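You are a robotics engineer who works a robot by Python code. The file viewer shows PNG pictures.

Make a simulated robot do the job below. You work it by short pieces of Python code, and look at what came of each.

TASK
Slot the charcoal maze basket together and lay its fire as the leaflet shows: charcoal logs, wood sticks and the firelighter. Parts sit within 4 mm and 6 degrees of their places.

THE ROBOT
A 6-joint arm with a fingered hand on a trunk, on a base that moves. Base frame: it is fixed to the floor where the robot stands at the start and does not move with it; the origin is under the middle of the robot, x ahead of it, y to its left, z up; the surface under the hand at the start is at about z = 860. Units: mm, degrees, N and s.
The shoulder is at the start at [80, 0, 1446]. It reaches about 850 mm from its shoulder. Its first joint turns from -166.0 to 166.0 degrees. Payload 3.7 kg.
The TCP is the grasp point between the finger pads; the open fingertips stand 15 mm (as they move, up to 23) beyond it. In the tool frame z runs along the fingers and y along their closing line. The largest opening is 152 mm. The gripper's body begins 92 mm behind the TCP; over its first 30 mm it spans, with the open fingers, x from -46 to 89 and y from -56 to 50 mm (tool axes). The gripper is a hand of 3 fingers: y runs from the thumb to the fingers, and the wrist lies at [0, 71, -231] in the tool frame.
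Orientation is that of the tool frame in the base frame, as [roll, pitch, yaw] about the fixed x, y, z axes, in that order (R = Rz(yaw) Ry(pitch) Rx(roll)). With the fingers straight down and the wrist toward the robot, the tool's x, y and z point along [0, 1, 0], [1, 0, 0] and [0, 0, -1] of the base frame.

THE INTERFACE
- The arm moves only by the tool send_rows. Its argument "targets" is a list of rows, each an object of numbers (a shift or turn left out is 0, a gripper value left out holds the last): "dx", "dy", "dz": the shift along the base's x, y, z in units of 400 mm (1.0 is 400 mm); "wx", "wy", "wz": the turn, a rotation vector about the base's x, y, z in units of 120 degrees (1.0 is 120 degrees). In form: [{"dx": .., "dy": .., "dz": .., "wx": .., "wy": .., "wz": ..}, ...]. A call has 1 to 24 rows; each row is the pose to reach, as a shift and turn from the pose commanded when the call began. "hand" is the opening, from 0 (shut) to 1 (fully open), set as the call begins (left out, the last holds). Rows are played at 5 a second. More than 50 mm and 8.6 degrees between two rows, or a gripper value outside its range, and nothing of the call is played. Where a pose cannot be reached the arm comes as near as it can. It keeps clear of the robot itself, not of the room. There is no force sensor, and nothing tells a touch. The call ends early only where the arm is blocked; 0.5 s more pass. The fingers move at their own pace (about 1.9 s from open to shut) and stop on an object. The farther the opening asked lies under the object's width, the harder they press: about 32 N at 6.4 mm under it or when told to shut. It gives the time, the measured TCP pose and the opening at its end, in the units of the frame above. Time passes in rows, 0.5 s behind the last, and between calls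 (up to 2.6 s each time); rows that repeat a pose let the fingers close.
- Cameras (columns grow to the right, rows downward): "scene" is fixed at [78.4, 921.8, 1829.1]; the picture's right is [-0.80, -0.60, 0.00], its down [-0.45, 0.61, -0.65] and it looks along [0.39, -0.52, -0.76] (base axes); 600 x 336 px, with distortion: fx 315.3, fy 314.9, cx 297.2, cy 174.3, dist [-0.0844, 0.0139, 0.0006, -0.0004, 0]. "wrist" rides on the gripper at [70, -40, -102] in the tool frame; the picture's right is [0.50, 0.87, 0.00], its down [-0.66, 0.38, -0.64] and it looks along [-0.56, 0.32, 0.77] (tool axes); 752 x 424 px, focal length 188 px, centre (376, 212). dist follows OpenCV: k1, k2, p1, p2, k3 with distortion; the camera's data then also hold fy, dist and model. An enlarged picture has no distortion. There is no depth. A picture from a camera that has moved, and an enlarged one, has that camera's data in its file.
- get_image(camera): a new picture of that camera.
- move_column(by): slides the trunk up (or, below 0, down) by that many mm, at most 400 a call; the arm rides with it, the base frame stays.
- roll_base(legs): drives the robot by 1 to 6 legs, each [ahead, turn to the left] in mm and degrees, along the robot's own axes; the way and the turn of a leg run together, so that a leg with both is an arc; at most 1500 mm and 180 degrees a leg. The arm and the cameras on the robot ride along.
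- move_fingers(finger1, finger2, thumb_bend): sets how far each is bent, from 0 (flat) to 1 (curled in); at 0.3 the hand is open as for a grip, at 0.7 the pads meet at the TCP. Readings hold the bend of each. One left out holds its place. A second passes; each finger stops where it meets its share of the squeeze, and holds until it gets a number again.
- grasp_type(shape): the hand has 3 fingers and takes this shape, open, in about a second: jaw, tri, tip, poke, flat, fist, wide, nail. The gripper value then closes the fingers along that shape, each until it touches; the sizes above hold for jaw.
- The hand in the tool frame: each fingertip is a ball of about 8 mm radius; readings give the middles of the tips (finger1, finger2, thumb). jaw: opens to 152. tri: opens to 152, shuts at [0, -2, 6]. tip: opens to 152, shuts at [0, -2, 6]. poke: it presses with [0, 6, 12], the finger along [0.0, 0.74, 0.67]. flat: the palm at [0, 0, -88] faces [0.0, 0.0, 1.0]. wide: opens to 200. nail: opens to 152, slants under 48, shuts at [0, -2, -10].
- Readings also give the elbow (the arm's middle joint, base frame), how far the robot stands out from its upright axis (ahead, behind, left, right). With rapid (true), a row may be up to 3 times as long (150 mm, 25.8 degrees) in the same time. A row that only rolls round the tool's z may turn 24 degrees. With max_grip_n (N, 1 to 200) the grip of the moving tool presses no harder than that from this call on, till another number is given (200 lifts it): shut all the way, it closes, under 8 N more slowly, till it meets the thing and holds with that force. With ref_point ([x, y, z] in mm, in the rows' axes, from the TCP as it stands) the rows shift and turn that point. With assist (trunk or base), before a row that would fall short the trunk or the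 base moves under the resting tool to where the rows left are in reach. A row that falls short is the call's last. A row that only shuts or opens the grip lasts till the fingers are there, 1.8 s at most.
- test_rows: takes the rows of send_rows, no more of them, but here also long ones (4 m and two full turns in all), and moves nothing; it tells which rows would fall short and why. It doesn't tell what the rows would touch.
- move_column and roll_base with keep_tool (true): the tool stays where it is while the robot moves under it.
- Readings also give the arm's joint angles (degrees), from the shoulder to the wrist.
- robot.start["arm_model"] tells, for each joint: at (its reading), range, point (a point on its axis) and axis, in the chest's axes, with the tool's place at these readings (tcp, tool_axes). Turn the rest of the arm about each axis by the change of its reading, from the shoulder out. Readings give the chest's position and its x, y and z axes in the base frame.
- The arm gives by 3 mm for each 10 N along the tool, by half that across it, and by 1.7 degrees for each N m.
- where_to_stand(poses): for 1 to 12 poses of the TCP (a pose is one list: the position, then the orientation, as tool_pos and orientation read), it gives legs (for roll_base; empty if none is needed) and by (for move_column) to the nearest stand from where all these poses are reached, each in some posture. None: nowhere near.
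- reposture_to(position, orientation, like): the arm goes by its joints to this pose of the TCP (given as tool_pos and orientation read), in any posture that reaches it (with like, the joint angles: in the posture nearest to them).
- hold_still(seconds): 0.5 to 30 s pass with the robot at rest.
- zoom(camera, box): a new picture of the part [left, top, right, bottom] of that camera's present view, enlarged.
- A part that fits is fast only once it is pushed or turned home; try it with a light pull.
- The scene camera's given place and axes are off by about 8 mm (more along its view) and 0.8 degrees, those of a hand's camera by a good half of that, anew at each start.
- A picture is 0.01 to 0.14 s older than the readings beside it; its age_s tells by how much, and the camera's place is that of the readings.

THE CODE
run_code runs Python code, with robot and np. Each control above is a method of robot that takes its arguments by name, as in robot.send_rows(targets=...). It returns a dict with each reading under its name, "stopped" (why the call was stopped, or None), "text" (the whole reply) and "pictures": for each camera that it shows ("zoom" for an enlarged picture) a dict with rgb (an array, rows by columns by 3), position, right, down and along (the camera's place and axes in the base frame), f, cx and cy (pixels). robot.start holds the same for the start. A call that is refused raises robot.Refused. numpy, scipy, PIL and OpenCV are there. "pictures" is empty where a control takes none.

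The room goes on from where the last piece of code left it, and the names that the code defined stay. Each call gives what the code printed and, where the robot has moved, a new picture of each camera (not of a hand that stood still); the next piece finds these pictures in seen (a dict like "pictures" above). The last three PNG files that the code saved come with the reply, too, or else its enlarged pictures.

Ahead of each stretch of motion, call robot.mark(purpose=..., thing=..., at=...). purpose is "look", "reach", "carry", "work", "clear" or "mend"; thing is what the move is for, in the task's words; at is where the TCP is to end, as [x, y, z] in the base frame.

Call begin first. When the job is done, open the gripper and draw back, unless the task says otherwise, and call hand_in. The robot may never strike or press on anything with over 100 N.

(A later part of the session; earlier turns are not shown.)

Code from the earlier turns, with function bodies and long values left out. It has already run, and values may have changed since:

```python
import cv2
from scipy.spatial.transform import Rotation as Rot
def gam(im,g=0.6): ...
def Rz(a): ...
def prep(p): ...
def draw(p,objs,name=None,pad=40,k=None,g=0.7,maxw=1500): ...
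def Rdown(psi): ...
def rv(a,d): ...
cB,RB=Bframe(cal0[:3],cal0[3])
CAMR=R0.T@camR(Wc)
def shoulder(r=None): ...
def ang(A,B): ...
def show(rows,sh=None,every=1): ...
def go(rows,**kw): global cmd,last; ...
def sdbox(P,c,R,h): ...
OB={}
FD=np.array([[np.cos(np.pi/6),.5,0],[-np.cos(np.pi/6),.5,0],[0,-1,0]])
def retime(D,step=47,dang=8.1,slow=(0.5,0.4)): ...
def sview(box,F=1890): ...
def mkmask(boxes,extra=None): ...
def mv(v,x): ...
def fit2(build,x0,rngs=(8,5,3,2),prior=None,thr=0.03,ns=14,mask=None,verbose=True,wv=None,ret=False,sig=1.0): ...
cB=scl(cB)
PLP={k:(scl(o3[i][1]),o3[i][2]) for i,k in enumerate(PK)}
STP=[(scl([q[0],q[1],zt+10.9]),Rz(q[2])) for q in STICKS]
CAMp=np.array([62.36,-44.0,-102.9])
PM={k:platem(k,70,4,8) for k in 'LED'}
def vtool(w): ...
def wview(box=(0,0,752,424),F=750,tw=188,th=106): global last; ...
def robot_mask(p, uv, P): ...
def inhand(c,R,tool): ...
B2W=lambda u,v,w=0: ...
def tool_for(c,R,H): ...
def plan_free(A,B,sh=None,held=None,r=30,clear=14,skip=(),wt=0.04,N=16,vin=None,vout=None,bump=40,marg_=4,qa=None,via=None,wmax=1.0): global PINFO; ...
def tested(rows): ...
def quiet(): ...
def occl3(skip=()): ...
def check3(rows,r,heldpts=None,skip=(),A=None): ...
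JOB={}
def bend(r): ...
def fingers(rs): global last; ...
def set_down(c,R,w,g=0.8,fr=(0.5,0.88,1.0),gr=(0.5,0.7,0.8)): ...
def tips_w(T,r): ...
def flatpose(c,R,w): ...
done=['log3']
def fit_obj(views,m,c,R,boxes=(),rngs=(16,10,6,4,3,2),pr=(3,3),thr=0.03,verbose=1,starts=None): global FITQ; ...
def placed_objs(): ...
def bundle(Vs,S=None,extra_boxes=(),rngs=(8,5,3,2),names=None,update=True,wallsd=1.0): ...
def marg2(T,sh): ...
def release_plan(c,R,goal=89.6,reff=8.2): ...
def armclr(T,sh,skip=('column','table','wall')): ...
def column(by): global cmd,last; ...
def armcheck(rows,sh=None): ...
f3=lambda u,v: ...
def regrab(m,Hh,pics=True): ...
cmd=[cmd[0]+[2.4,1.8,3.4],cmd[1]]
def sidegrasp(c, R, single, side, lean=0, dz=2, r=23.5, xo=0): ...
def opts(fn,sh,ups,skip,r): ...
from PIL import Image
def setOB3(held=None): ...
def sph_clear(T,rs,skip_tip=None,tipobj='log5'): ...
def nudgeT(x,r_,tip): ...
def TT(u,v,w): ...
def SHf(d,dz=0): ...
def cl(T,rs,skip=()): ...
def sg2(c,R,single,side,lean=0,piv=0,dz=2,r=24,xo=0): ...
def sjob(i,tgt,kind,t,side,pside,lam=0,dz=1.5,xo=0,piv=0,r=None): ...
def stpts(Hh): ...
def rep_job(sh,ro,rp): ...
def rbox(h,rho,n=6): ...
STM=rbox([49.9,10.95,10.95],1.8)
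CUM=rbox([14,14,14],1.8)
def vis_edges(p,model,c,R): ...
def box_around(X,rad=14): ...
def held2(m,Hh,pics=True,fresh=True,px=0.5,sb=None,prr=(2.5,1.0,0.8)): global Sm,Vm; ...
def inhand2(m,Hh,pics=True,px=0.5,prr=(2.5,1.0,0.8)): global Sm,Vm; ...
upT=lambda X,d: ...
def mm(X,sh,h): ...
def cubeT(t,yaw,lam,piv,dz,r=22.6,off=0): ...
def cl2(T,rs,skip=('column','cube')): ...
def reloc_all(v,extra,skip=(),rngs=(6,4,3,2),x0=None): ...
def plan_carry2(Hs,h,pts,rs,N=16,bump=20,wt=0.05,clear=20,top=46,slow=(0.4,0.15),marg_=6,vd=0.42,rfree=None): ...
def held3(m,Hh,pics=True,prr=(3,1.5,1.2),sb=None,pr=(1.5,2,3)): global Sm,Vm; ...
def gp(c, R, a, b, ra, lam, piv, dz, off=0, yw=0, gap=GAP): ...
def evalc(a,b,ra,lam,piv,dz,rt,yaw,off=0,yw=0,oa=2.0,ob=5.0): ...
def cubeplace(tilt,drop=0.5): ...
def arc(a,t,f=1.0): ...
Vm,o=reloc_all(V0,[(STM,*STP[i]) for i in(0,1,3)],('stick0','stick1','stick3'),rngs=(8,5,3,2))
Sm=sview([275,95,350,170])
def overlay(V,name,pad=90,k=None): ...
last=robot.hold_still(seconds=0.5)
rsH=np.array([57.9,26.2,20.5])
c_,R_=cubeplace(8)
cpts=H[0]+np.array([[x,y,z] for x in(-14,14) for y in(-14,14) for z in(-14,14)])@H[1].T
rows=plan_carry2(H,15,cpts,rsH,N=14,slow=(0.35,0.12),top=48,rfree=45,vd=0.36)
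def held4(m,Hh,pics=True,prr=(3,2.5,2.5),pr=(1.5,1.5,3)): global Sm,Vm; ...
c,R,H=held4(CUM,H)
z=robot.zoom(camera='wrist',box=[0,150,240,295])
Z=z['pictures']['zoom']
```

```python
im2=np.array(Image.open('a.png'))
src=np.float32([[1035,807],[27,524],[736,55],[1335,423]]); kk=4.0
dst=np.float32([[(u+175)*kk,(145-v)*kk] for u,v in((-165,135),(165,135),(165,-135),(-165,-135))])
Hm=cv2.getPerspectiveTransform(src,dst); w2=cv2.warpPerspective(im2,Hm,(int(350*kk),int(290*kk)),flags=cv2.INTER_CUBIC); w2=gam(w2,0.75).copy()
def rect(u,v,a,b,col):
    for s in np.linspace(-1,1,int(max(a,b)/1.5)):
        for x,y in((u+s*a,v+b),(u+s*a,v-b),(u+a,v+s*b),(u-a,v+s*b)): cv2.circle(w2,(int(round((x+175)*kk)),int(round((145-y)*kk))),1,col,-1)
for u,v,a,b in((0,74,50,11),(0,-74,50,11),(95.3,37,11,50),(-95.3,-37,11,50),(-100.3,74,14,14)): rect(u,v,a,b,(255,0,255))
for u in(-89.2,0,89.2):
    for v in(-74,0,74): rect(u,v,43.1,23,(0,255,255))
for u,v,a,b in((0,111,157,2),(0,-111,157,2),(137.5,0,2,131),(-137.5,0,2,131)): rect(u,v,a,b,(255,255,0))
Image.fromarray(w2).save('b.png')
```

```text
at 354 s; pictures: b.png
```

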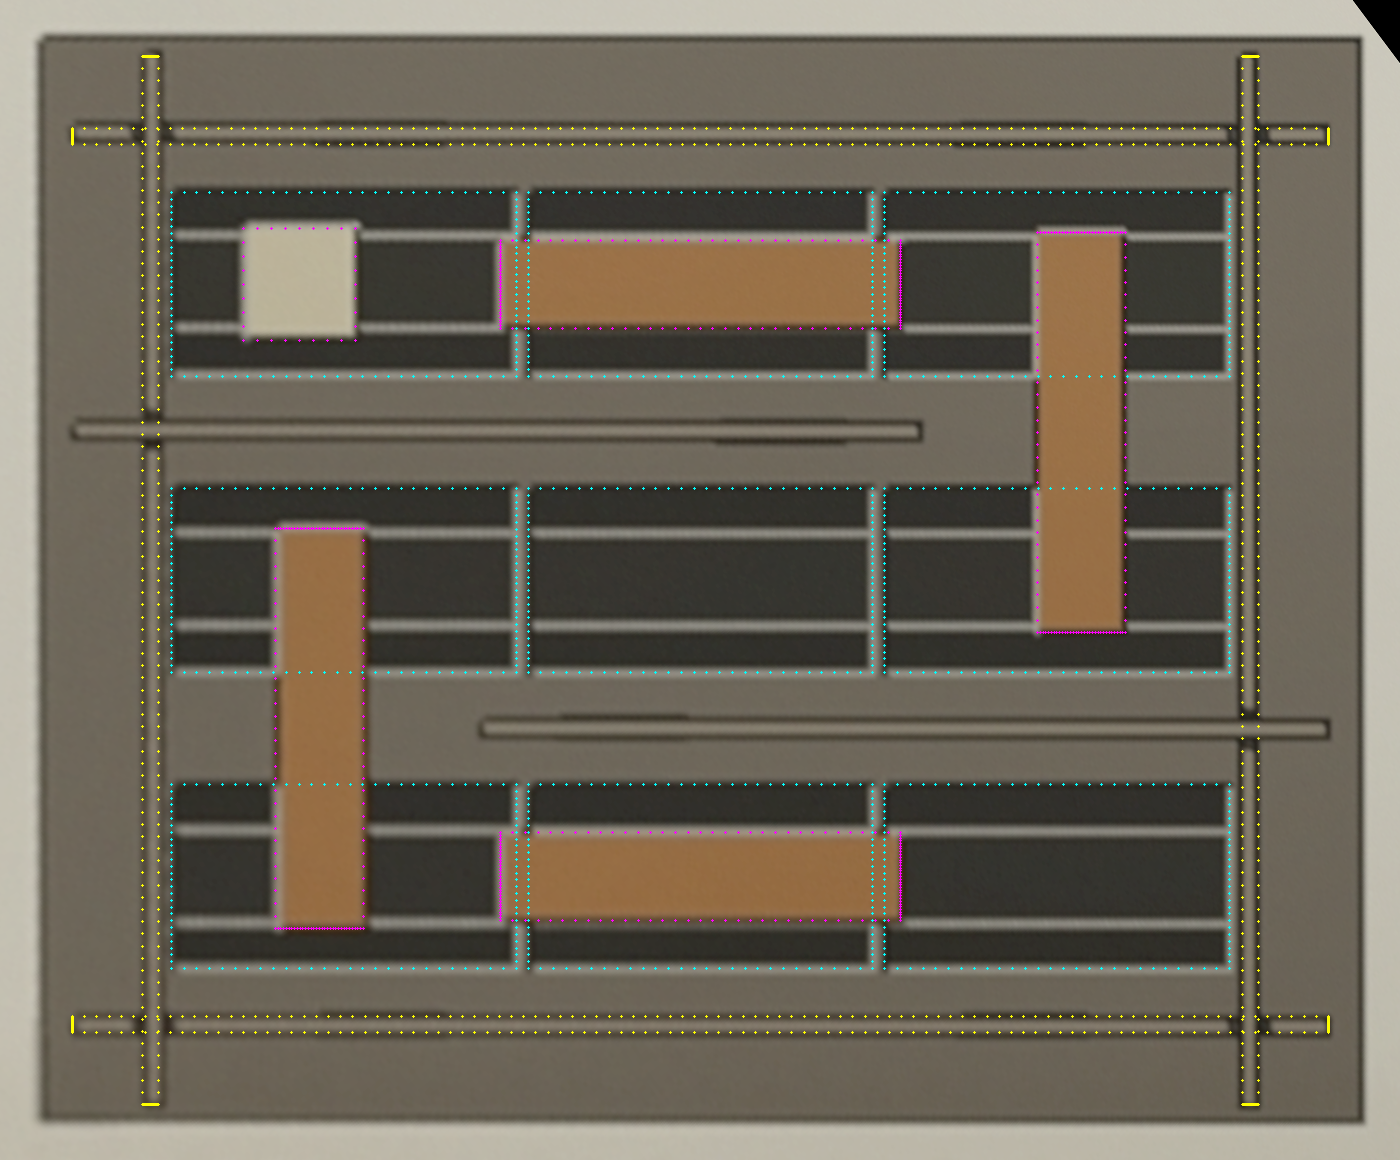

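```python
JOB['u'],JOB['v']=-97.9,73.4
set_down(c,R,56.5,g=0.9,gr=(0.3,0.5,0.7),fr=(0.45,0.85,1.0))
c,R,H=held4(CUM,H)
setOB3('cube'); print(cl2(vtool(Vm),rsH)[:4])
```

```text
move [ -1.81   2.63 -13.61] [0.09 0.1  0.32]
t 354.7 pos [692.4  87.5 948.5] err [-1.8  0.  -1.1] rot [ 0.11  0.01 -0.24] w 54.3 stop None
  r [57.91 26.23 20.2 ] z [7.  7.9 6. ] q [  -6.    3.  105.  -18.  -91. -148.]
n 516 med 0.36 inl 0.82 sd 
cam corr [-0.03 -0.83  0.48  0.    0.11  0.03]
obj corr [-0.06  0.01 -0.09 -0.06  0.01 -0.05] score 68 n 79 inl 0.99
moved in the grip [-0.06  0.01 -0.09] vision-cmd [-0.42 -1.66 -1.39]
object uvw [-98.91  74.3   56.24] rot from square [-1.57  7.87 -0.25]
tips [[-92.0, 7.4, 73.8], [-118.0, 76.3, 61.3], [-78.6, 74.6, 56.1]]
[(-0.5, 'E1', 1, 16), (4.7, 'stick3', 0, 0), (6.7, 'stick1', 2, 16), (7.5, 'log6', 2, 1)]
at 355 s; pictures: scene, wrist, a.png, b.png
```

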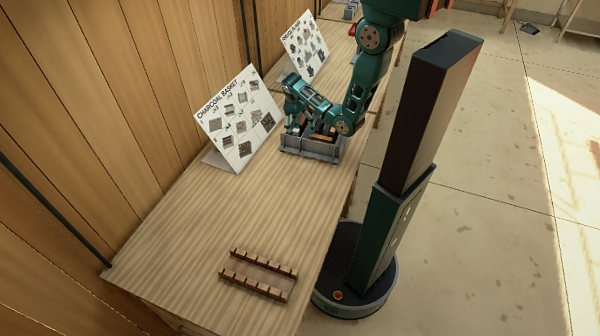

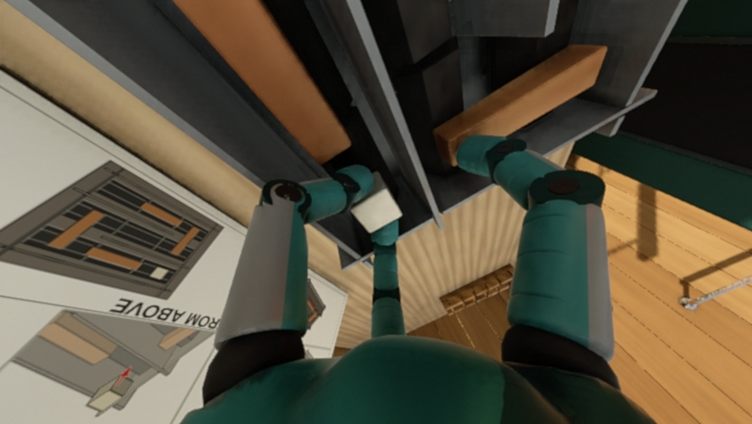

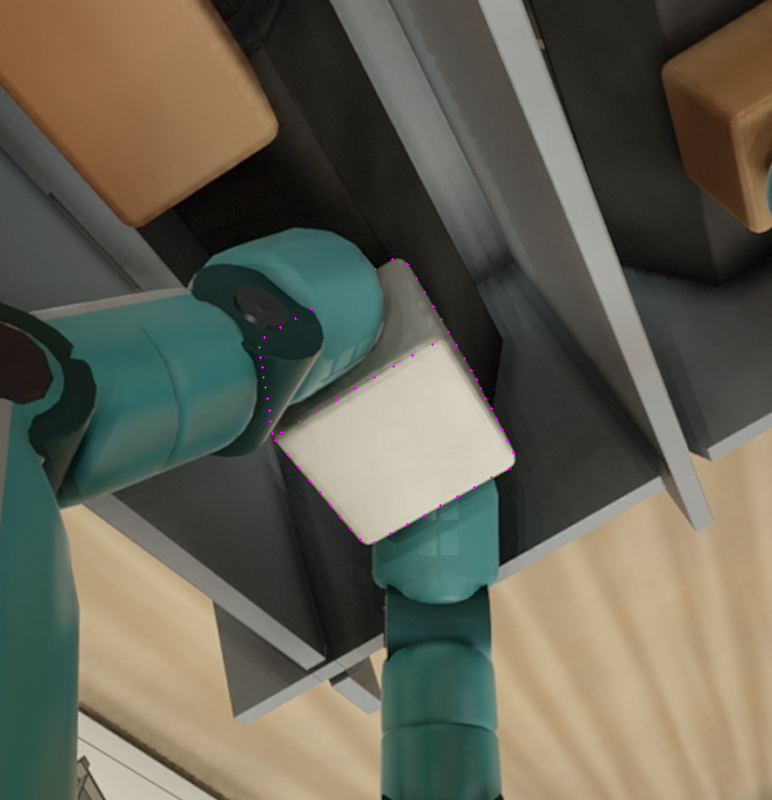

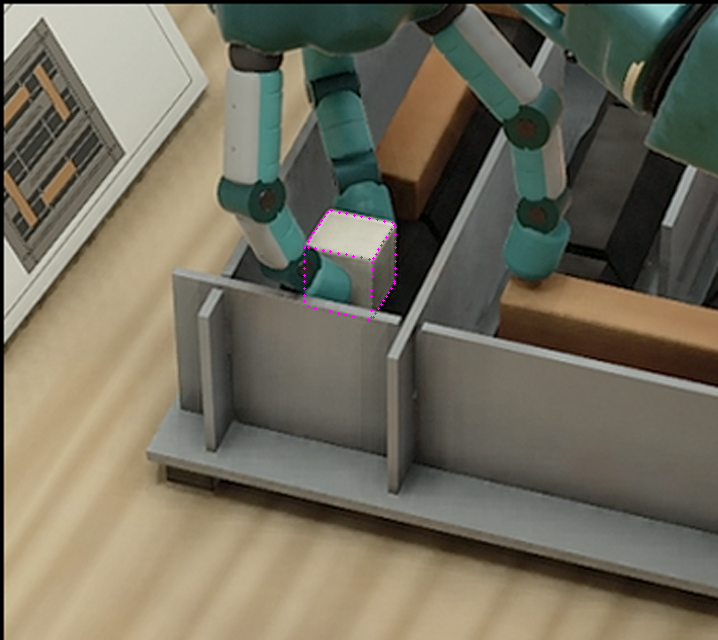

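```python
robot.mark(purpose='clear',thing='firelighter',at=(cmd[0]+[0,0,45]).tolist())
fingers([None,None,25.5])
c,R,H2=held4(CUM,H,prr=(2,5,3),pr=(3,2,1.5))
```

```text
t 355.7 pos [692.1  87.2 948.8] err [-2.1 -0.3 -0.8] rot [ 0.12 -0.13 -0.23] w 60.1 stop None
  r [57.91 25.5  26.8 ] z [7.  7.9 6.1] q [  -6.    3.  105.  -18.  -91. -148.]
  bend [0.44, 0.6, 0.6]
n 519 med 0.37 inl 0.82 sd 
cam corr [-0.05 -0.86  0.51 -0.    0.12  0.03]
obj corr [ 3.59  1.88 -2.19  1.07 -7.7   4.84] score 78 n 107 inl 0.95
moved in the grip [ 3.59  1.88 -2.19] vision-cmd [-0.21 -2.1  -1.07]
object uvw [-95.43  75.67  53.85] rot from square [-0.16  0.21  4.6 ]
tips [[-91.8, 6.9, 74.1], [-117.4, 75.0, 61.8], [-73.2, 77.8, 54.5]]
at 356 s; pictures: scene, wrist, a.png, b.png
```

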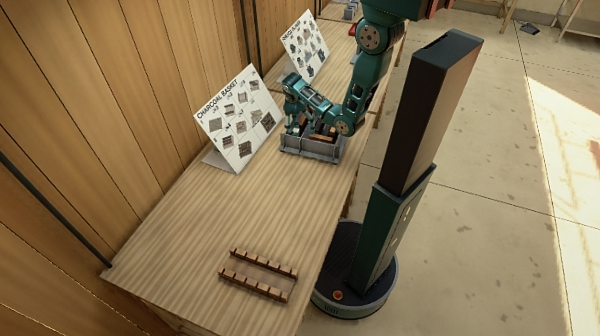

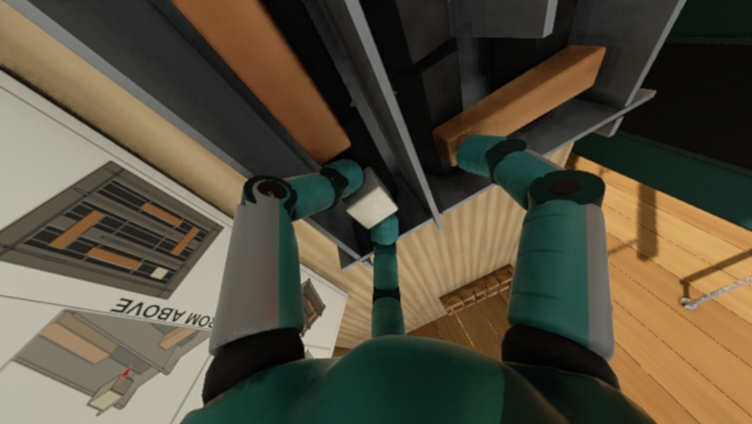

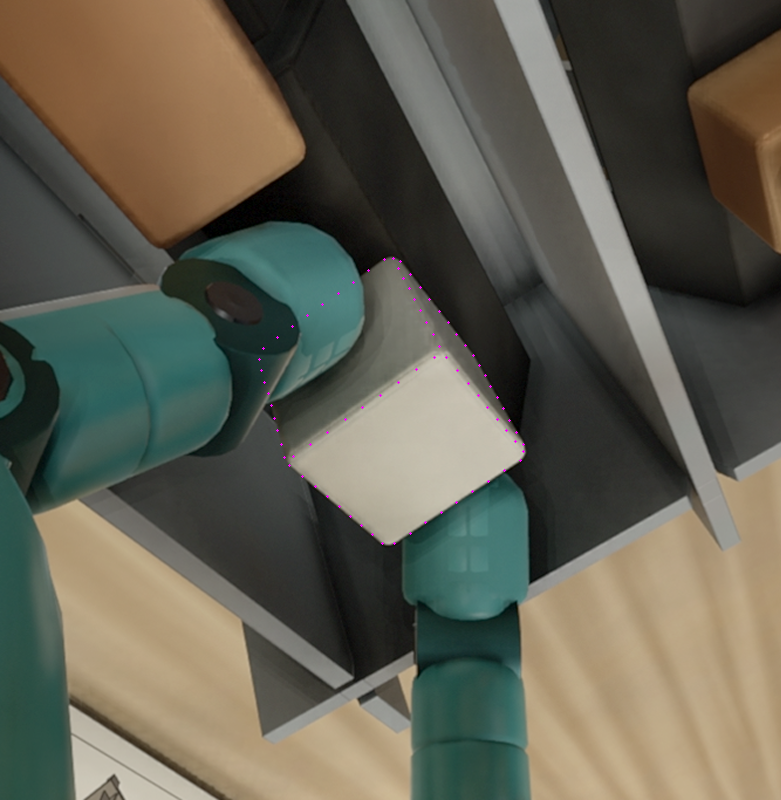

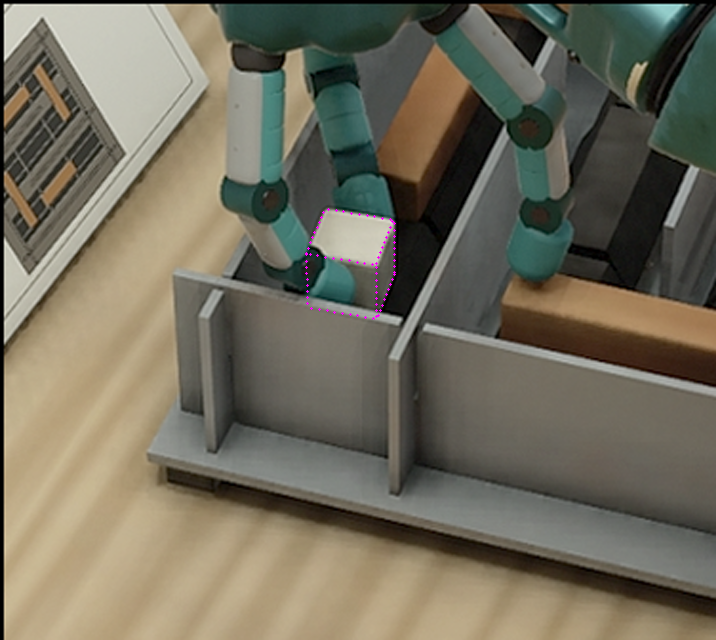

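```python
CUP=flatpose(c,R,54); setOB3(); OB['cube']=(CUP[0],CUP[1],np.full(3,14.)); pv,Rv=vtool(Vm); FT=np.array(last['fingertips']); rsN=(FT*FD).sum(1); tT=pv+Rv@FT[2]
def pushT(du,dv,dw,pvt):
    Q=rv(RB[:,1],pvt); return (tT+RB@np.array([du,dv,dw])+Q@(pv-tT),Q@Rv)
def cubegap(T,k,d=(0,0,0)): return float(sdbox((T[0]+T[1]@FT[k])[None],CUP[0]+RB@np.array(d,float),CUP[1],np.full(3,12.2))[0]-1.8-8)
for dw in(3,5,7):
    for pvt in(0,3,6,9):
        A_=pushT(0.3,0,dw,pvt); B_=pushT(-5.1,-2.8,dw,pvt); print(dw,pvt,'gap f2 %.1f thumb %.1f'%(cubegap(A_,1),cubegap(A_,2)),'start',cl2(A_,rsN)[:2],'end',cl2(B_,rsN)[:3])
```

```text
3 0 gap f2 -0.3 thumb 0.7 start [(2.7, 'E1', 1, 16), (4.6, 'stick1', 2, 16)] end [(-1.6, 'E1', 1, 3), (8.0, 'stick3', 0, 0), (8.4, 'stick1', 2, 16)]
3 3 gap f2 -0.7 thumb 0.7 start [(3.6, 'stick1', 2, 16), (5.1, 'E1', 1, 3)] end [(0.3, 'E1', 1, 2), (7.3, 'stick1', 2, 16), (8.9, 'stick3', 0, 0)]
3 6 gap f2 -0.8 thumb 0.7 start [(2.5, 'stick1', 2, 16), (7.1, 'E1', 1, 2)] end [(2.3, 'E1', 1, 1), (6.2, 'stick1', 2, 16), (8.9, 'log6', 2, 1)]
3 9 gap f2 -0.3 thumb 0.7 start [(1.4, 'stick1', 2, 16), (8.6, 'L1', 2, 17)] end [(3.9, 'E1', 1, 1), (5.1, 'stick1', 2, 16), (8.7, 'log6', 2, 1)]
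5 0 gap f2 -0.3 thumb 0.7 start [(3.9, 'E1', 1, 3), (6.2, 'stick1', 2, 16)] end [(-0.7, 'E1', 1, 2), (9.7, 'stick1', 2, 16), (10.0, 'stick3', 0, 0)]
5 3 gap f2 -0.3 thumb 0.7 start [(5.2, 'stick1', 2, 16), (6.0, 'E1', 1, 2)] end [(1.3, 'E1', 1, 2), (8.6, 'stick1', 2, 16), (10.9, 'stick3', 0, 0)]
5 6 gap f2 0.1 thumb 0.7 start [(4.1, 'stick1', 2, 16), (8.0, 'E1', 1, 2)] end [(3.0, 'E1', 1, 1), (7.5, 'stick1', 2, 16), (10.9, 'log6', 2, 1)]
5 9 gap f2 1.0 thumb 0.7 start [(3.1, 'stick1', 2, 16), (9.7, 'E1', 1, 1)] end [(4.8, 'E1', 1, 1), (6.4, 'stick1', 2, 16), (10.7, 'log6', 2, 1)]
7 0 gap f2 0.0 thumb 0.7 start [(5.0, 'E1', 1, 2), (7.5, 'stick1', 2, 3)] end [(0.3, 'E1', 1, 2), (11.2, 'stick1', 2, 16), (12.0, 'stick3', 0, 0)]
7 3 gap f2 0.5 thumb 0.7 start [(6.8, 'stick1', 2, 3), (6.9, 'E1', 1, 2)] end [(2.1, 'E1', 1, 1), (10.1, 'stick1', 2, 16), (12.9, 'stick3', 0, 0)]
7 6 gap f2 1.3 thumb 0.7 start [(5.8, 'stick1', 2, 16), (8.7, 'E1', 1, 1)] end [(3.9, 'E1', 1, 1), (9.0, 'stick1', 2, 16), (12.9, 'log6', 2, 1)]
7 9 gap f2 2.4 thumb 0.7 start [(4.8, 'stick1', 2, 16), (10.5, 'E1', 1, 1)] end [(5.9, 'E1', 1, 1), (7.9, 'stick1', 2, 16), (12.7, 'log6', 2, 1)]
at 356 s; pictures: none, as the robot has not moved
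```

```python
def tocmd(T): Q=T[1]@Rv.T; return (T[0]+cmd[0]-pv,Q@cmd[1])
rows=[tocmd(pushT(*x)) for x in((0.1,0,3,1.5),(0.4,0,6,7),(-1.2,-0.7,6,7),(-3.4,-1.9,6,7),(-4.8,-2.7,6,7))]; tested(rows)
robot.mark(purpose='mend',thing='firelighter',at=rows[-1][0].tolist()); go(rows)
cg,Rg_=B2W(-99.6,74.3,54),Rz(1.0)@RB; Hg=inhand(cg,Rg_,(cmd[0]+RB@[-0.3,-1.9,-1.1],cmd[1]))
c,R,H2=held4(CUM,Hg,prr=(1,1,4),pr=(3,3,1.5))
```

```text
t 356.9 pos [689.8  88.7 957.3] err [-0.93 -0.88 -0.68] rot [-0.04  0.06 -0.18] w 60.0 stop None
  r [57.91 25.95 26.8 ] z [7.  7.4 6.1] q [  -1.    5.  105.  -11.  -95. -151.]
n 524 med 0.35 inl 0.81 sd 
cam corr [ 1.08  0.27 -0.33 -0.08  0.07  0.03]
obj corr [ 0.3   0.77 -1.15  0.11  0.13  0.76] score 63 n 87 inl 0.92
moved in the grip [ 0.3   0.77 -1.15] vision-cmd [ 1.03 -1.54  0.04]
object uvw [-97.9   75.35  53.93] rot from square [-0.12 -0.02  1.62]
tips [[-92.9, 4.8, 83.4], [-120.0, 73.2, 74.7], [-76.7, 75.6, 61.6]]
at 357 s; pictures: scene, wrist, a.png, b.png
```

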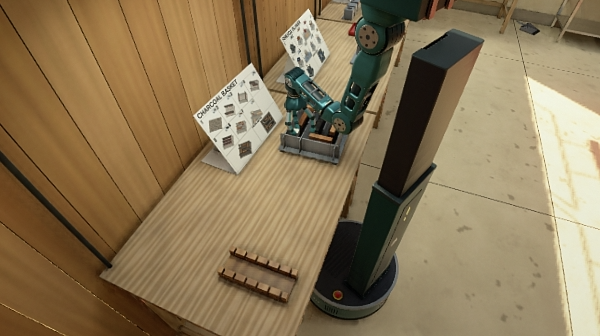

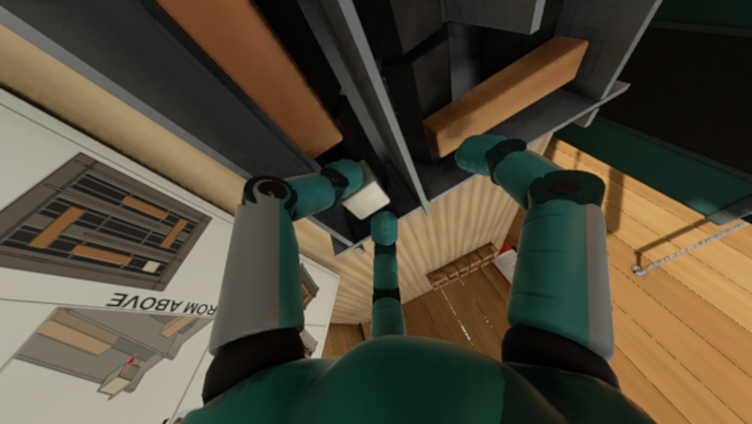

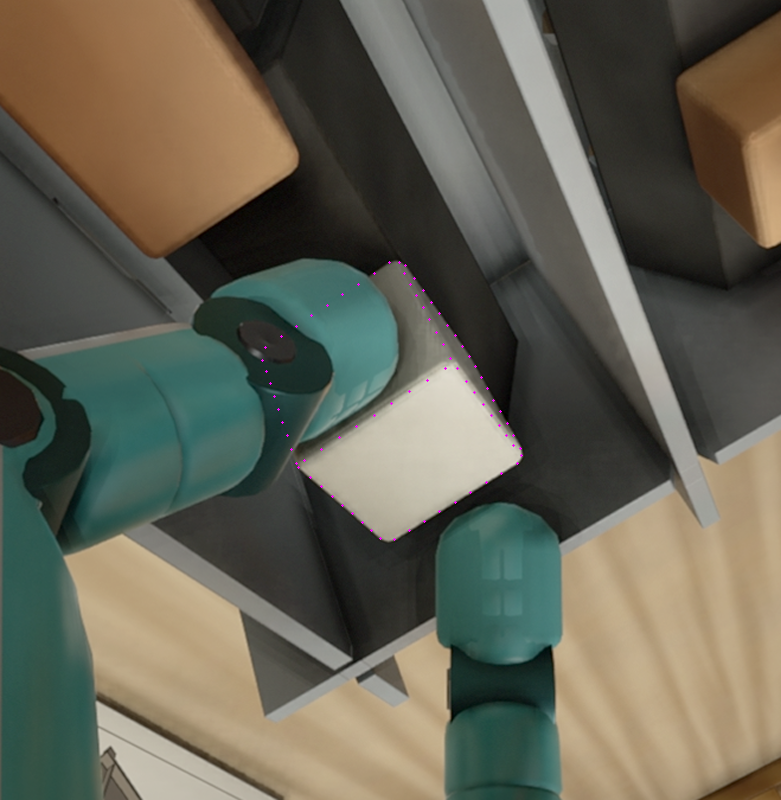

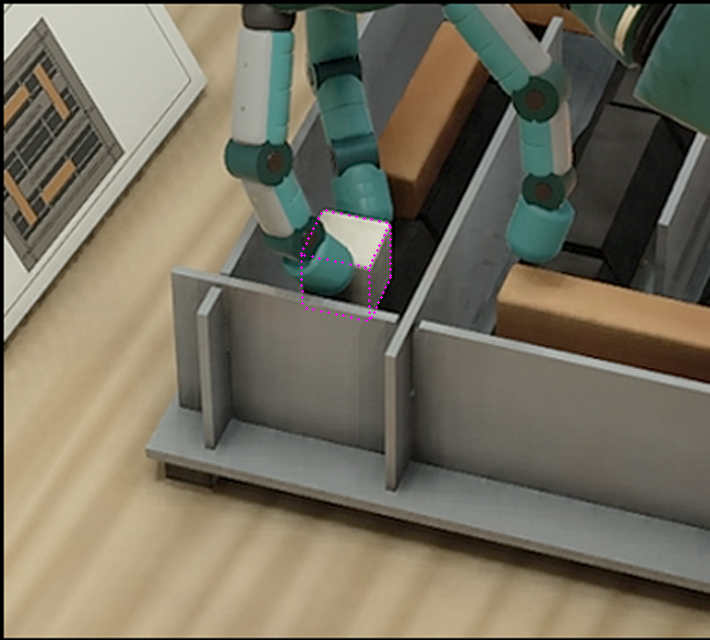

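```python
CUP=flatpose(c,R,54)
rows=[(cmd[0]+RB@np.array(d),cmd[1]) for d in([-1.1,-0.5,0],[-2.0,-1.0,0])]
robot.mark(purpose='mend',thing='firelighter',at=rows[-1][0].tolist()); go(rows)
Hg=inhand(B2W(-100,74.8,54),Rz(0.8)@RB,(cmd[0]+RB@[0.6,-1.6,-0.4],cmd[1]))
c,R,H2=held4(CUM,Hg,prr=(1,1,4),pr=(3,3,1.5))
```

```text
t 357.5 pos [689.7  89.1 956.5] err [ 0.52 -2.09 -1.48] rot [-0.04  0.06 -0.18] w 60.0 stop None
  r [57.91 25.95 26.8 ] z [7.  7.4 6.1] q [  -1.    5.  105.  -11.  -95. -151.]
n 512 med 0.36 inl 0.8 sd 
cam corr [ 0.16  0.7   0.6  -0.02  0.13 -0.08]
obj corr [-0.41 -0.01 -0.35  0.09  0.47 -0.47] score 52 n 67 inl 0.93
moved in the grip [-0.41 -0.01 -0.35] vision-cmd [ 1.1  -1.23 -0.13]
object uvw [-99.81  75.07  53.86] rot from square [-0.14  0.31  0.19]
tips [[-94.8, 4.1, 83.3], [-121.9, 72.5, 74.5], [-78.6, 74.9, 61.5]]
at 358 s; pictures: scene, wrist, a.png, b.png
```

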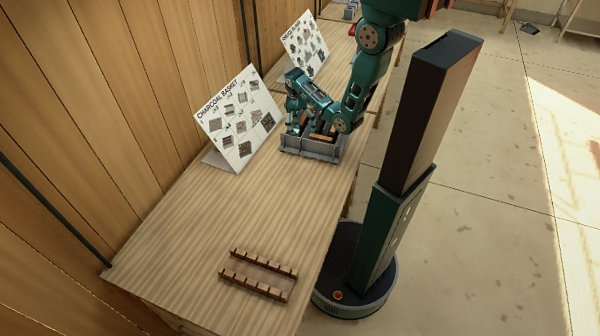

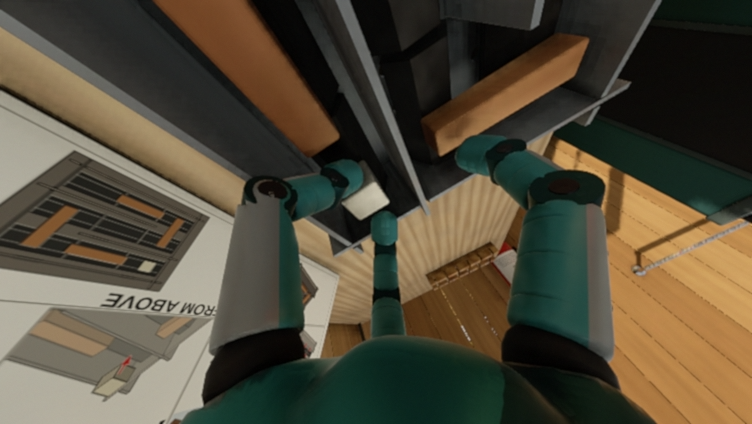

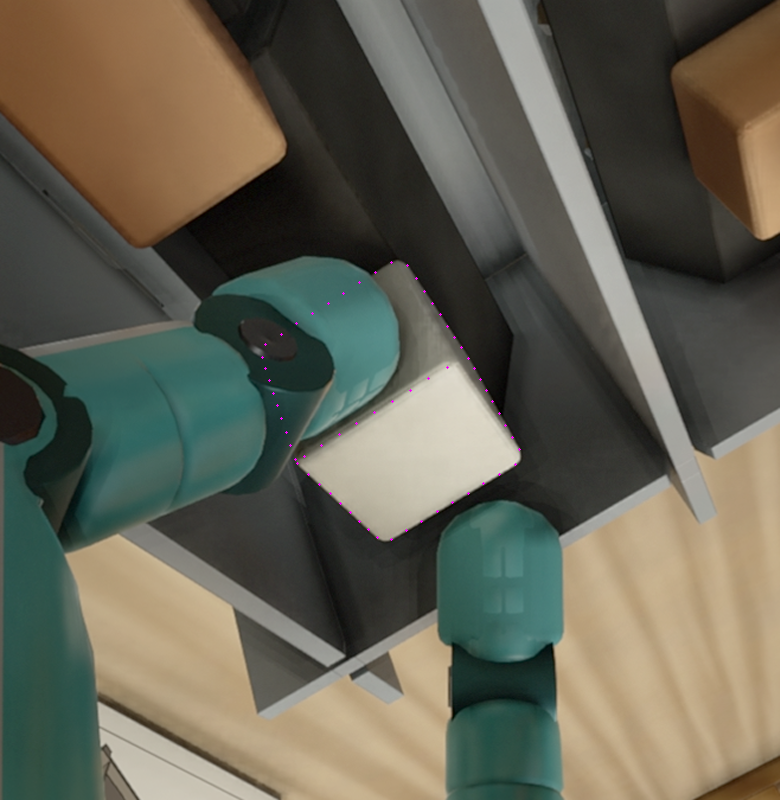

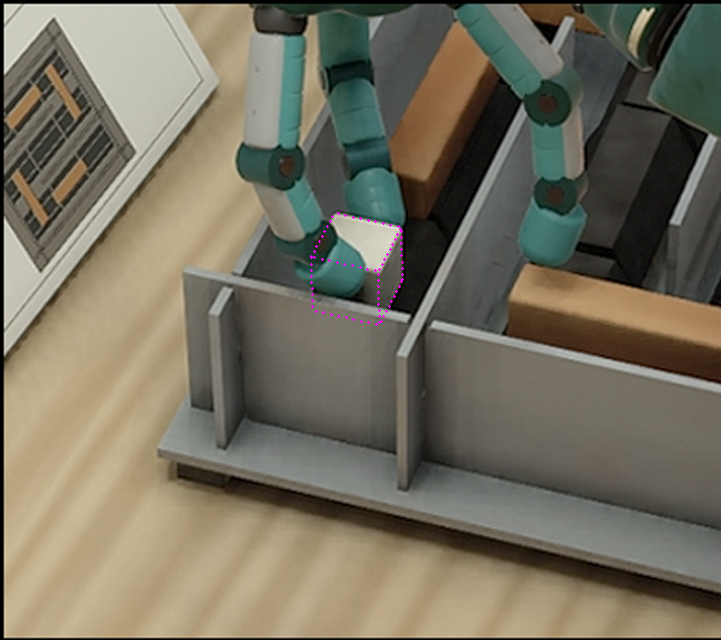

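```python
CUP=flatpose(c,R,54); done.append('cube'); setOB3()
rows=[(cmd[0]+RB@np.array(d),cmd[1]) for d in([2.2,0,2],[3.5,0,16],[3.5,-2,45])]; tested(rows); check3(rows,rsN)
robot.mark(purpose='clear',thing='firelighter',at=rows[-1][0].tolist()); go(rows)
V0=wview((0,0,752,370)); Vm,o=reloc_all(V0,[(STM,*STP[i]) for i in range(4)],('stick0','stick1','stick2','stick3'),rngs=(8,5,3,2)); print('vision-cmd',RB.T@(vtool(Vm)[0]-cmd[0]))
Sm=sview([275,95,350,170]); names=list(placed_objs()); out=bundle([Vm],Sm,names=names,wallsd=1.0,update=False); draw(Vm,out[1][6:],'a.png',pad=30,maxw=1200,g=0.55); draw(Sm,out[1][6:],'b.png',pad=120,maxw=900,g=0.55); Vlast=Vm
```

```text
clear: -1cube 1cube 12cube
t 358.6 pos [ 687.3   85.6 1002.2] err [-1.02 -1.63 -0.78] rot [-0.17 -0.1  -0.18] w 60.0 stop None
  r [57.91 25.95 26.8 ] z [7.  7.4 6.1] q [  -1.    7.  113.  -11. -104. -153.]
n 570 med 0.26 inl 0.86 sd 
cam corr [ 0.23  0.52  0.25 -0.    0.07 -0.08]
vision-cmd [ 0.66 -1.04 -0.16]
holes [0]
n 1526 med 0.19 inl 0.88 sd 
cam [-0.02  0.43  0.12  0.05  0.   -0.1 ]
walls {'L1': [-0.0, 0.1, -0.1, -0.0], 'L2': [-0.1, -0.1, -0.0, 0.0], 'E1': [-0.0, -0.1, 0.0, 0.0], 'E2': [-0.2, -0.0, -0.0, 0.0], 'D1': [-0.0, -0.0, 0.1, 0.0], 'D2': [0.6, -0.1, 0.1, 0.1]}
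  log3 [ 91.2 -73.1  20. ] yaw 0.3
  log1 [-89.4 -74.   20. ] yaw 0.5
  log2 [  0.3 -73.6  20. ] yaw -0.7
  log0 [90.9 -0.1 20. ] yaw 0.5
  log6 [-92.2  73.4  20. ] yaw -1.4
  log7 [89.6 78.3 20. ] yaw 0.1
  log8 [-1.  71.5 20. ] yaw -0.9
  log4 [-91.6  -0.7  20. ] yaw -1.7
  log5 [ 1.2  1.3 20. ] yaw 0.1
  stick0 [  0.  -74.5  51. ] yaw 0.2
  stick1 [-1.  74.4 50.9] yaw -0.3
  stick3 [-95.2 -37.1  51. ] yaw 89.4
  stick2 [96.9 37.9 50.9] yaw 89.8
  cube [-99.9  75.   54. ] yaw -0.0
at 359 s; pictures: scene, wrist, a.png, b.png
```

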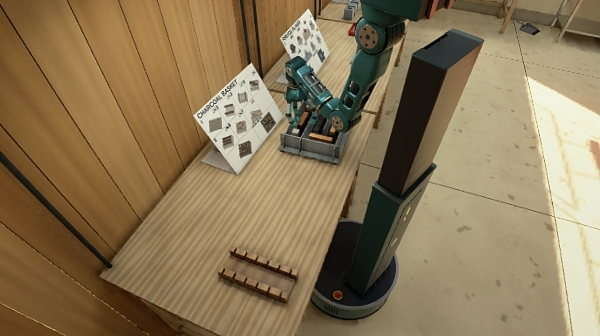

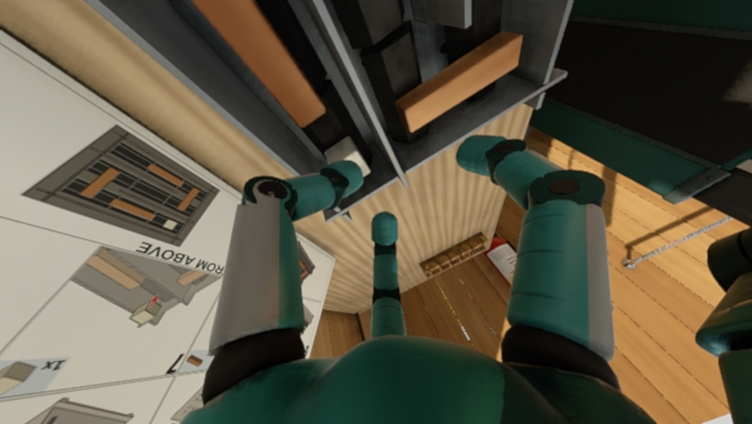

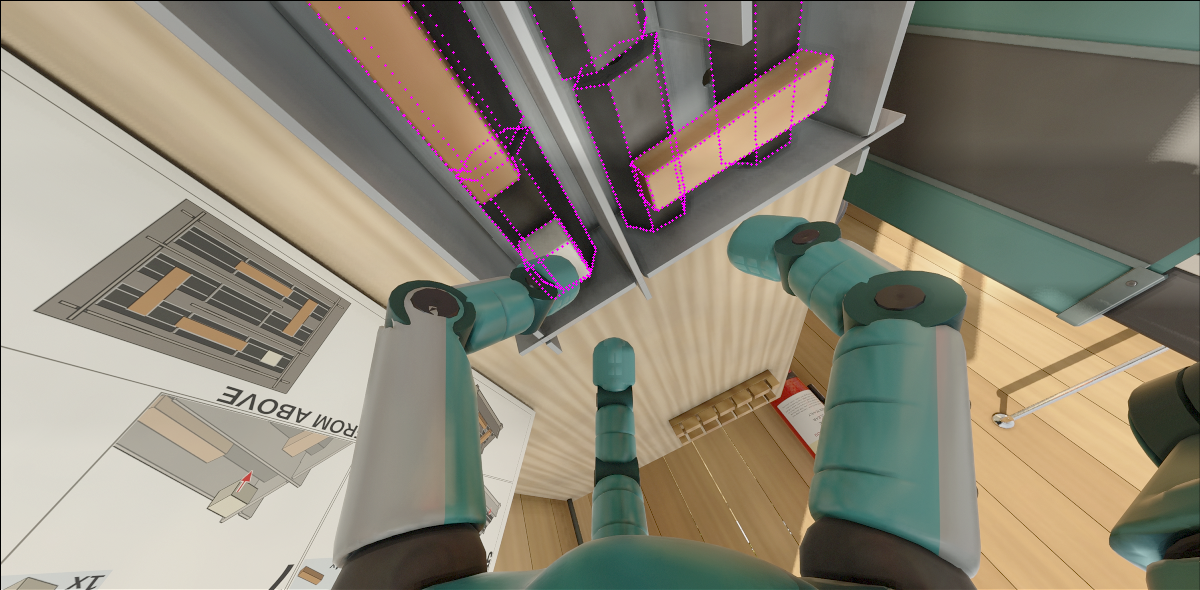

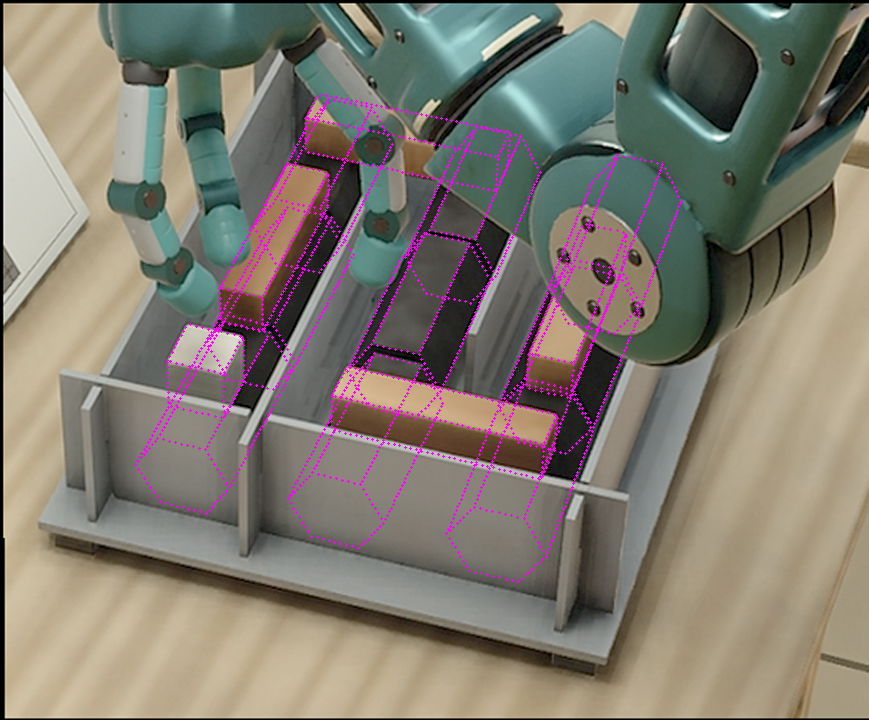

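```python
setOB3(); sh=shoulder(); best=[]
for p_ in((520,-170,1070),(540,-150,1060),(560,-200,1060),(500,-120,1060)):
    for ps in(95,110,125):
        for tilt in(0,12,20):
            Rr=Rdown(ps); az=np.array(p_[:2])-sh[0][:2]; az/=np.linalg.norm(az); Rr=rv(np.array([az[1],-az[0],0]),tilt)@Rr; X=(np.array(p_,float),Rr); m=marg2(X,sh)[0]
            Cp=X[0]+X[1]@CAMp; CR=X[1]@CAMR; P=np.array([B2W(u,v,45) for u in(-125,0,125) for v in(-90,0,90)]); Pc=(P-Cp)@CR; q=188*Pc[:,:2]/Pc[:,2:]+[376,212]; vis=((q[:,0]>5)&(q[:,0]<747)&(q[:,1]>5)&(q[:,1]<330)).sum()
            best.append((int(vis),round(m),p_,ps,tilt,round(ang(Rr,cmd[1]))))
print(sorted([b for b in best if b[1]>=10],key=lambda b:(-b[0],b[5]))[:10])
```

```text
[(9, 13, (540, -150, 1060), 95, 0, 50), (9, 12, (560, -200, 1060), 95, 0, 50), (9, 17, (560, -200, 1060), 95, 12, 57), (9, 15, (560, -200, 1060), 95, 20, 62)]
at 359 s; pictures: none, as the robot has not moved
```

```python
X=(np.array([540.,-165,1060]),Rdown(100)); print(marg2(X,sh))
D=plan_free(tuple(cmd),X,r=60,clear=30,vout=None,N=12,bump=10,wt=0.05,marg_=7)
rows=retime(D,slow=(0.5,0.35),dang=8.45,step=49); print(len(rows)); check3(rows,80); check3(rows[:3],[62,45,45]); show(rows); tested(rows); armcheck(rows); print([round(marg2(x,sh)[0]) for x in rows])
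for r_ in(30,40,50,60): print(r_,cl2(tuple(cmd),[max(58,r_),r_,r_],('column',))[:2])
```

```text
(np.float64(7.841794488737634), np.float64(-164.15820551126237))
free: {'len': 305.5, 'rot': 46.1, 'tilt': 22.0, 'clear': 7.9, 'ends': 7.9, 'mid': 20.2, 'jm': 7.8}
8
clear: 15L1 30stick1 34D1 49D2 52D2 61E2 73L2 93D2
clear: 32stick1 37D1 45D1
0 [ 678.   61. 1010.] T [ 262. -117.] yaw 137 tilt 20 (array([   4.,    5.,  117.,  -12., -105., -154.]), 10)
1 [ 661.   21. 1019.] T [ 236. -151.] yaw 131 tilt 17 (array([  11.,    4.,  121.,  -13., -105., -156.]), 10)
2 [ 642.  -20. 1025.] T [ 207. -185.] yaw 125 tilt 14 (array([  18.,    2.,  124.,  -14., -103., -158.]), 12)
3 [ 622.  -60. 1029.] T [ 177. -219.] yaw 118 tilt 11 (array([  26.,    2.,  126.,  -14., -101., -160.]), 12)
4 [ 601.  -99. 1033.] T [ 146. -252.] yaw 112 tilt 8 (array([  34.,    2.,  126.,  -14.,  -98., -162.]), 10)
5 [ 577. -136. 1040.] T [ 114. -281.] yaw 106 tilt 5 (array([  41.,    2.,  127.,  -14.,  -96., -163.]), 9)
6 [ 556. -158. 1050.] T [  88. -296.] yaw 102 tilt 2 (array([  46.,    2.,  129.,  -14.,  -95., -163.]), 9)
7 [ 540. -165. 1060.] T [  71. -299.] yaw 100 tilt 0 (array([  49.,    1.,  132.,  -14.,  -95., -164.]), 8)
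arm clear 129 fat
[10, 10, 12, 12, 10, 9, 9, 8]
30 [(31.6, 'cube', 2, 0), (39.1, 'stick1', 2, 1)]
40 [(31.5, 'cube', 2, 0), (33.1, 'stick1', 2, 1)]
50 [(27.4, 'L1', 2, 1), (27.9, 'stick1', 2, 1)]
60 [(21.6, 'L1', 2, 1), (24.5, 'stick1', 2, 1)]
at 359 s; pictures: scene, wrist
```

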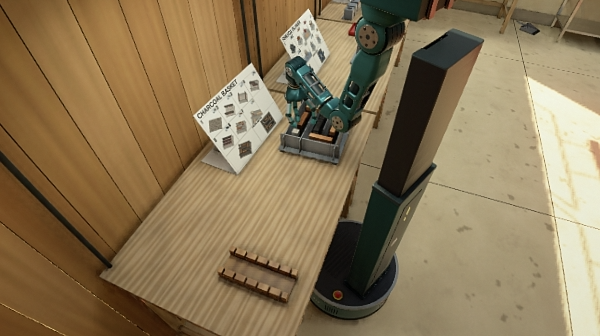

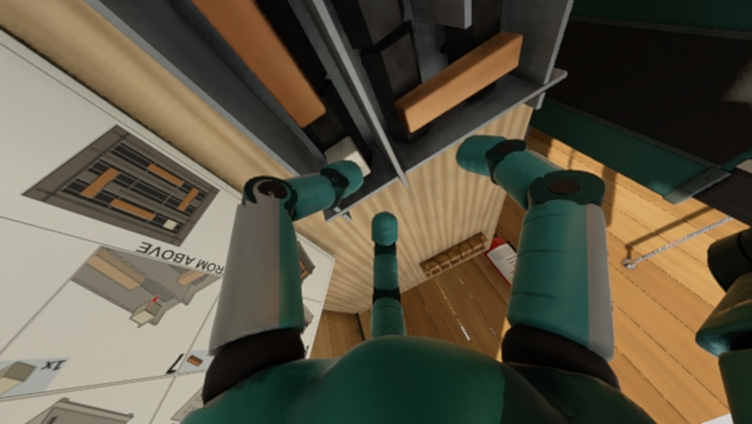

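```python
robot.mark(purpose='clear',thing='charcoal maze basket',at=rows[-1][0].tolist()); go(rows,hand=1.0)
V0=wview((0,0,752,370)); Vm,o=reloc_all(V0,[(STM,*STP[i]) for i in range(4)],('stick0','stick1','stick2','stick3'),rngs=(10,6,4,3,2)); print('vision-cmd',RB.T@(vtool(Vm)[0]-cmd[0]))
Sm=sview([275,95,350,170]); out=bundle([Vm,Vlast],Sm,names=names,wallsd=1.0,update=False); draw(out[0][0],out[1][6:],'a.png',pad=90,maxw=1200,g=0.55); draw(Sm,out[1][6:],'b.png',pad=120,maxw=900,g=0.55)
```

```text
t 360.7 pos [ 540.8 -166.1 1058.3] err [ 0.8 -1.1 -1.7] rot [-0.06 -0.21 -0.1 ] w 152.0 stop None
  r [83.59 84.31 85.1 ] z [5.5 5.5 5.8] q [  49.    1.  131.  -14.  -94. -164.]
n 1296 med 0.36 inl 0.85 sd 
cam corr [ 0.87 -0.93  1.21  0.    0.05  0.11]
vision-cmd [ 2.77  0.12 -1.42]
holes [0, 0]
n 3233 med 0.22 inl 0.89 sd 
cam [ 0.72 -0.84  1.01  0.    0.01  0.11  0.04  0.3   0.08  0.08  0.02 -0.1 ]
walls {'L1': [0.2, 0.1, -0.1, -0.1], 'L2': [0.1, 0.2, 0.0, -0.1], 'E1': [-0.0, -0.1, 0.1, 0.1], 'E2': [-0.2, -0.1, 0.2, -0.0], 'D1': [0.3, 0.0, 0.1, 0.0], 'D2': [0.5, -0.2, -0.1, 0.0]}
  log3 [ 92.2 -73.   20. ] yaw 0.7
  log1 [-88.1 -74.   20. ] yaw 0.4
  log2 [  2.7 -73.3  20. ] yaw -0.4
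  log0 [90.8 -0.1 20. ] yaw 0.5
  log6 [-92.1  73.4  20. ] yaw -1.4
  log7 [91.4 74.7 20. ] yaw 1.1
  log8 [-1.  71.6 20. ] yaw -0.8
  log4 [-90.9  -0.7  20. ] yaw -1.6
  log5 [ 1.3  1.3 20. ] yaw 0.1
  stick0 [  0.  -74.5  50.9] yaw 0.1
  stick1 [-0.9 74.4 50.9] yaw -0.3
  stick3 [-95.2 -37.2  51. ] yaw 89.3
  stick2 [95.6 37.6 50.9] yaw 89.4
  cube [-99.8  75.   54. ] yaw -0.1
at 361 s; pictures: scene, wrist, a.png, b.png
```

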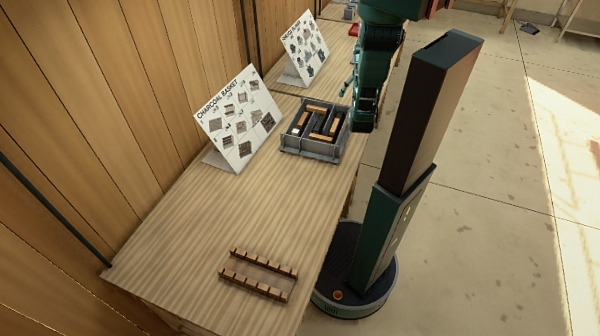

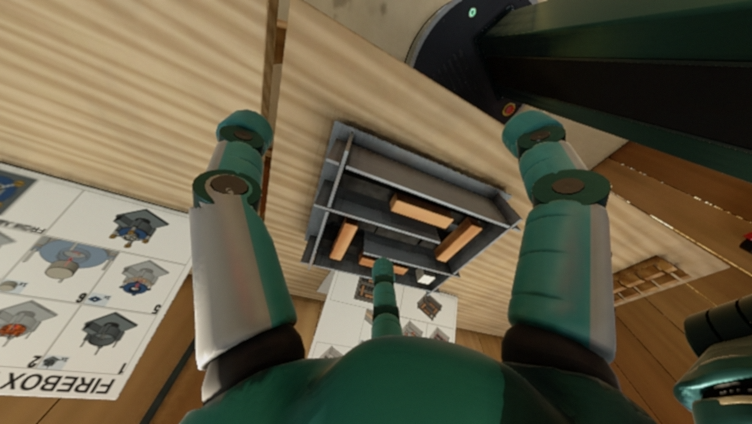

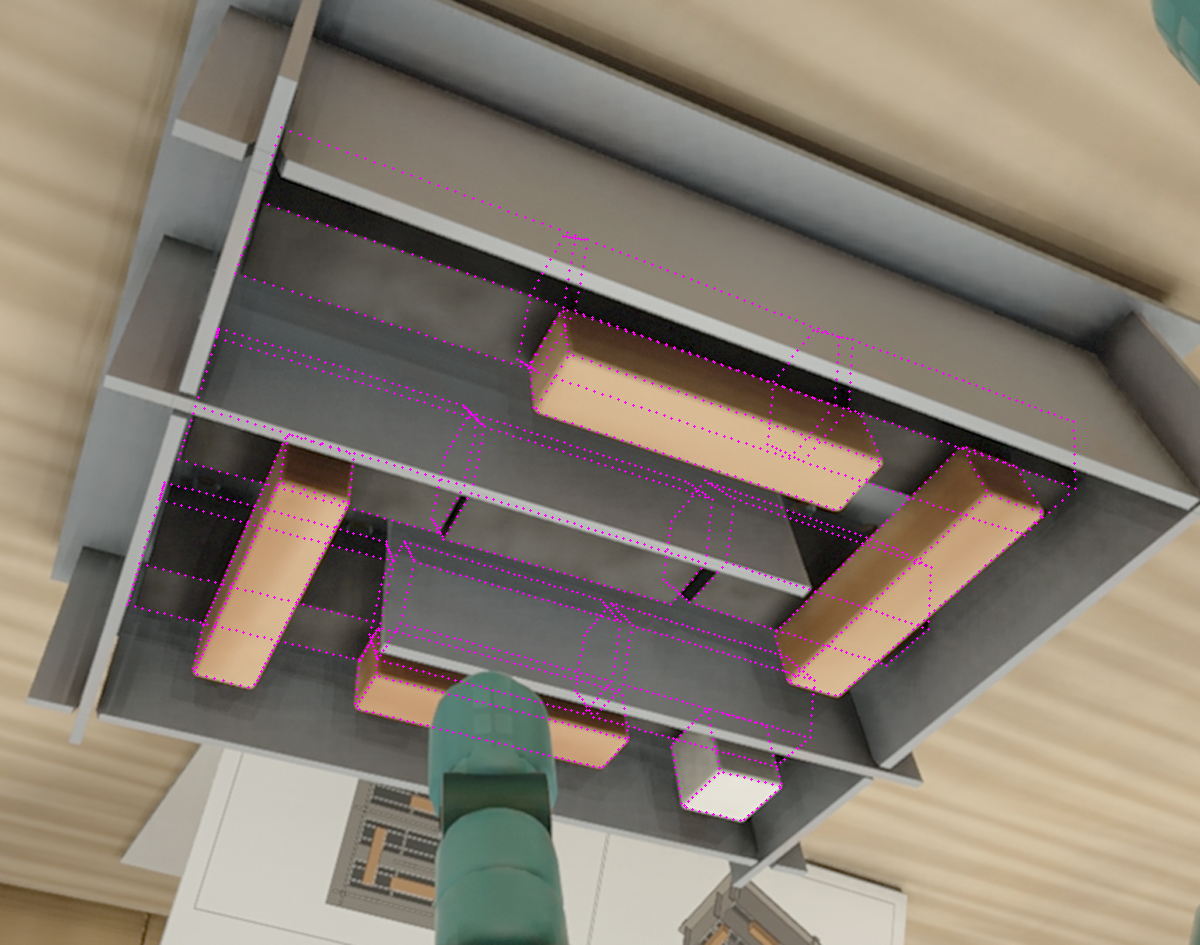

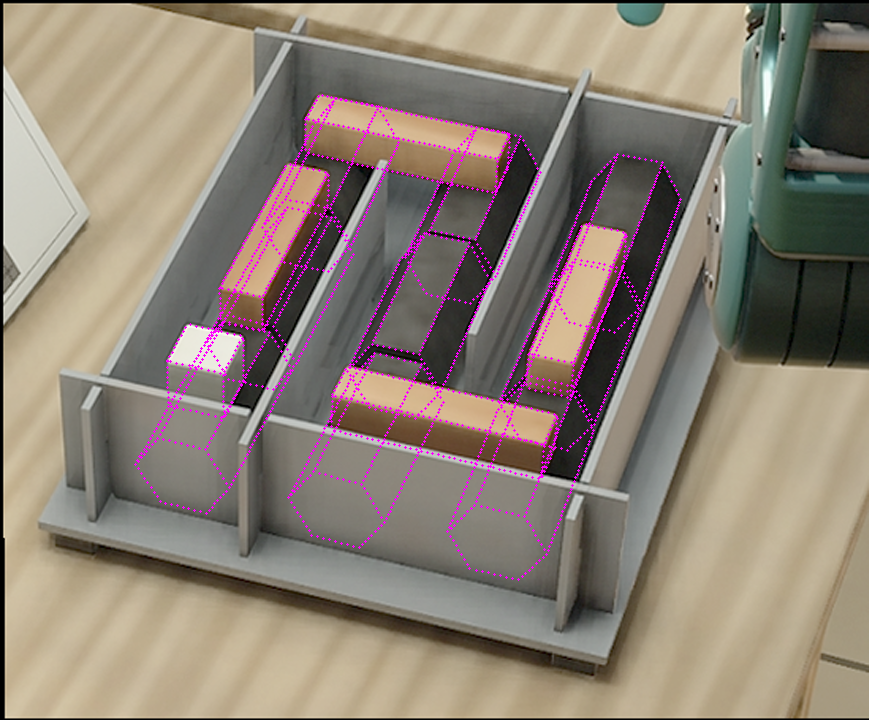

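```python
a0=robot.start['pictures']['scene']['rgb']; a1=robot.get_image(camera='scene')['pictures']['scene']['rgb']
crop=lambda a:cv2.resize(a[0:336,130:430],None,fx=2.4,fy=2.4,interpolation=cv2.INTER_CUBIC)
Image.fromarray(np.hstack([crop(a0),crop(a1)])).save('a.png')
z=robot.zoom(camera='scene',box=[265,92,365,172]); Image.fromarray(z['pictures']['zoom']['rgb']).save('b.png')
```

```text
at 361 s; pictures: a.png, b.png
```

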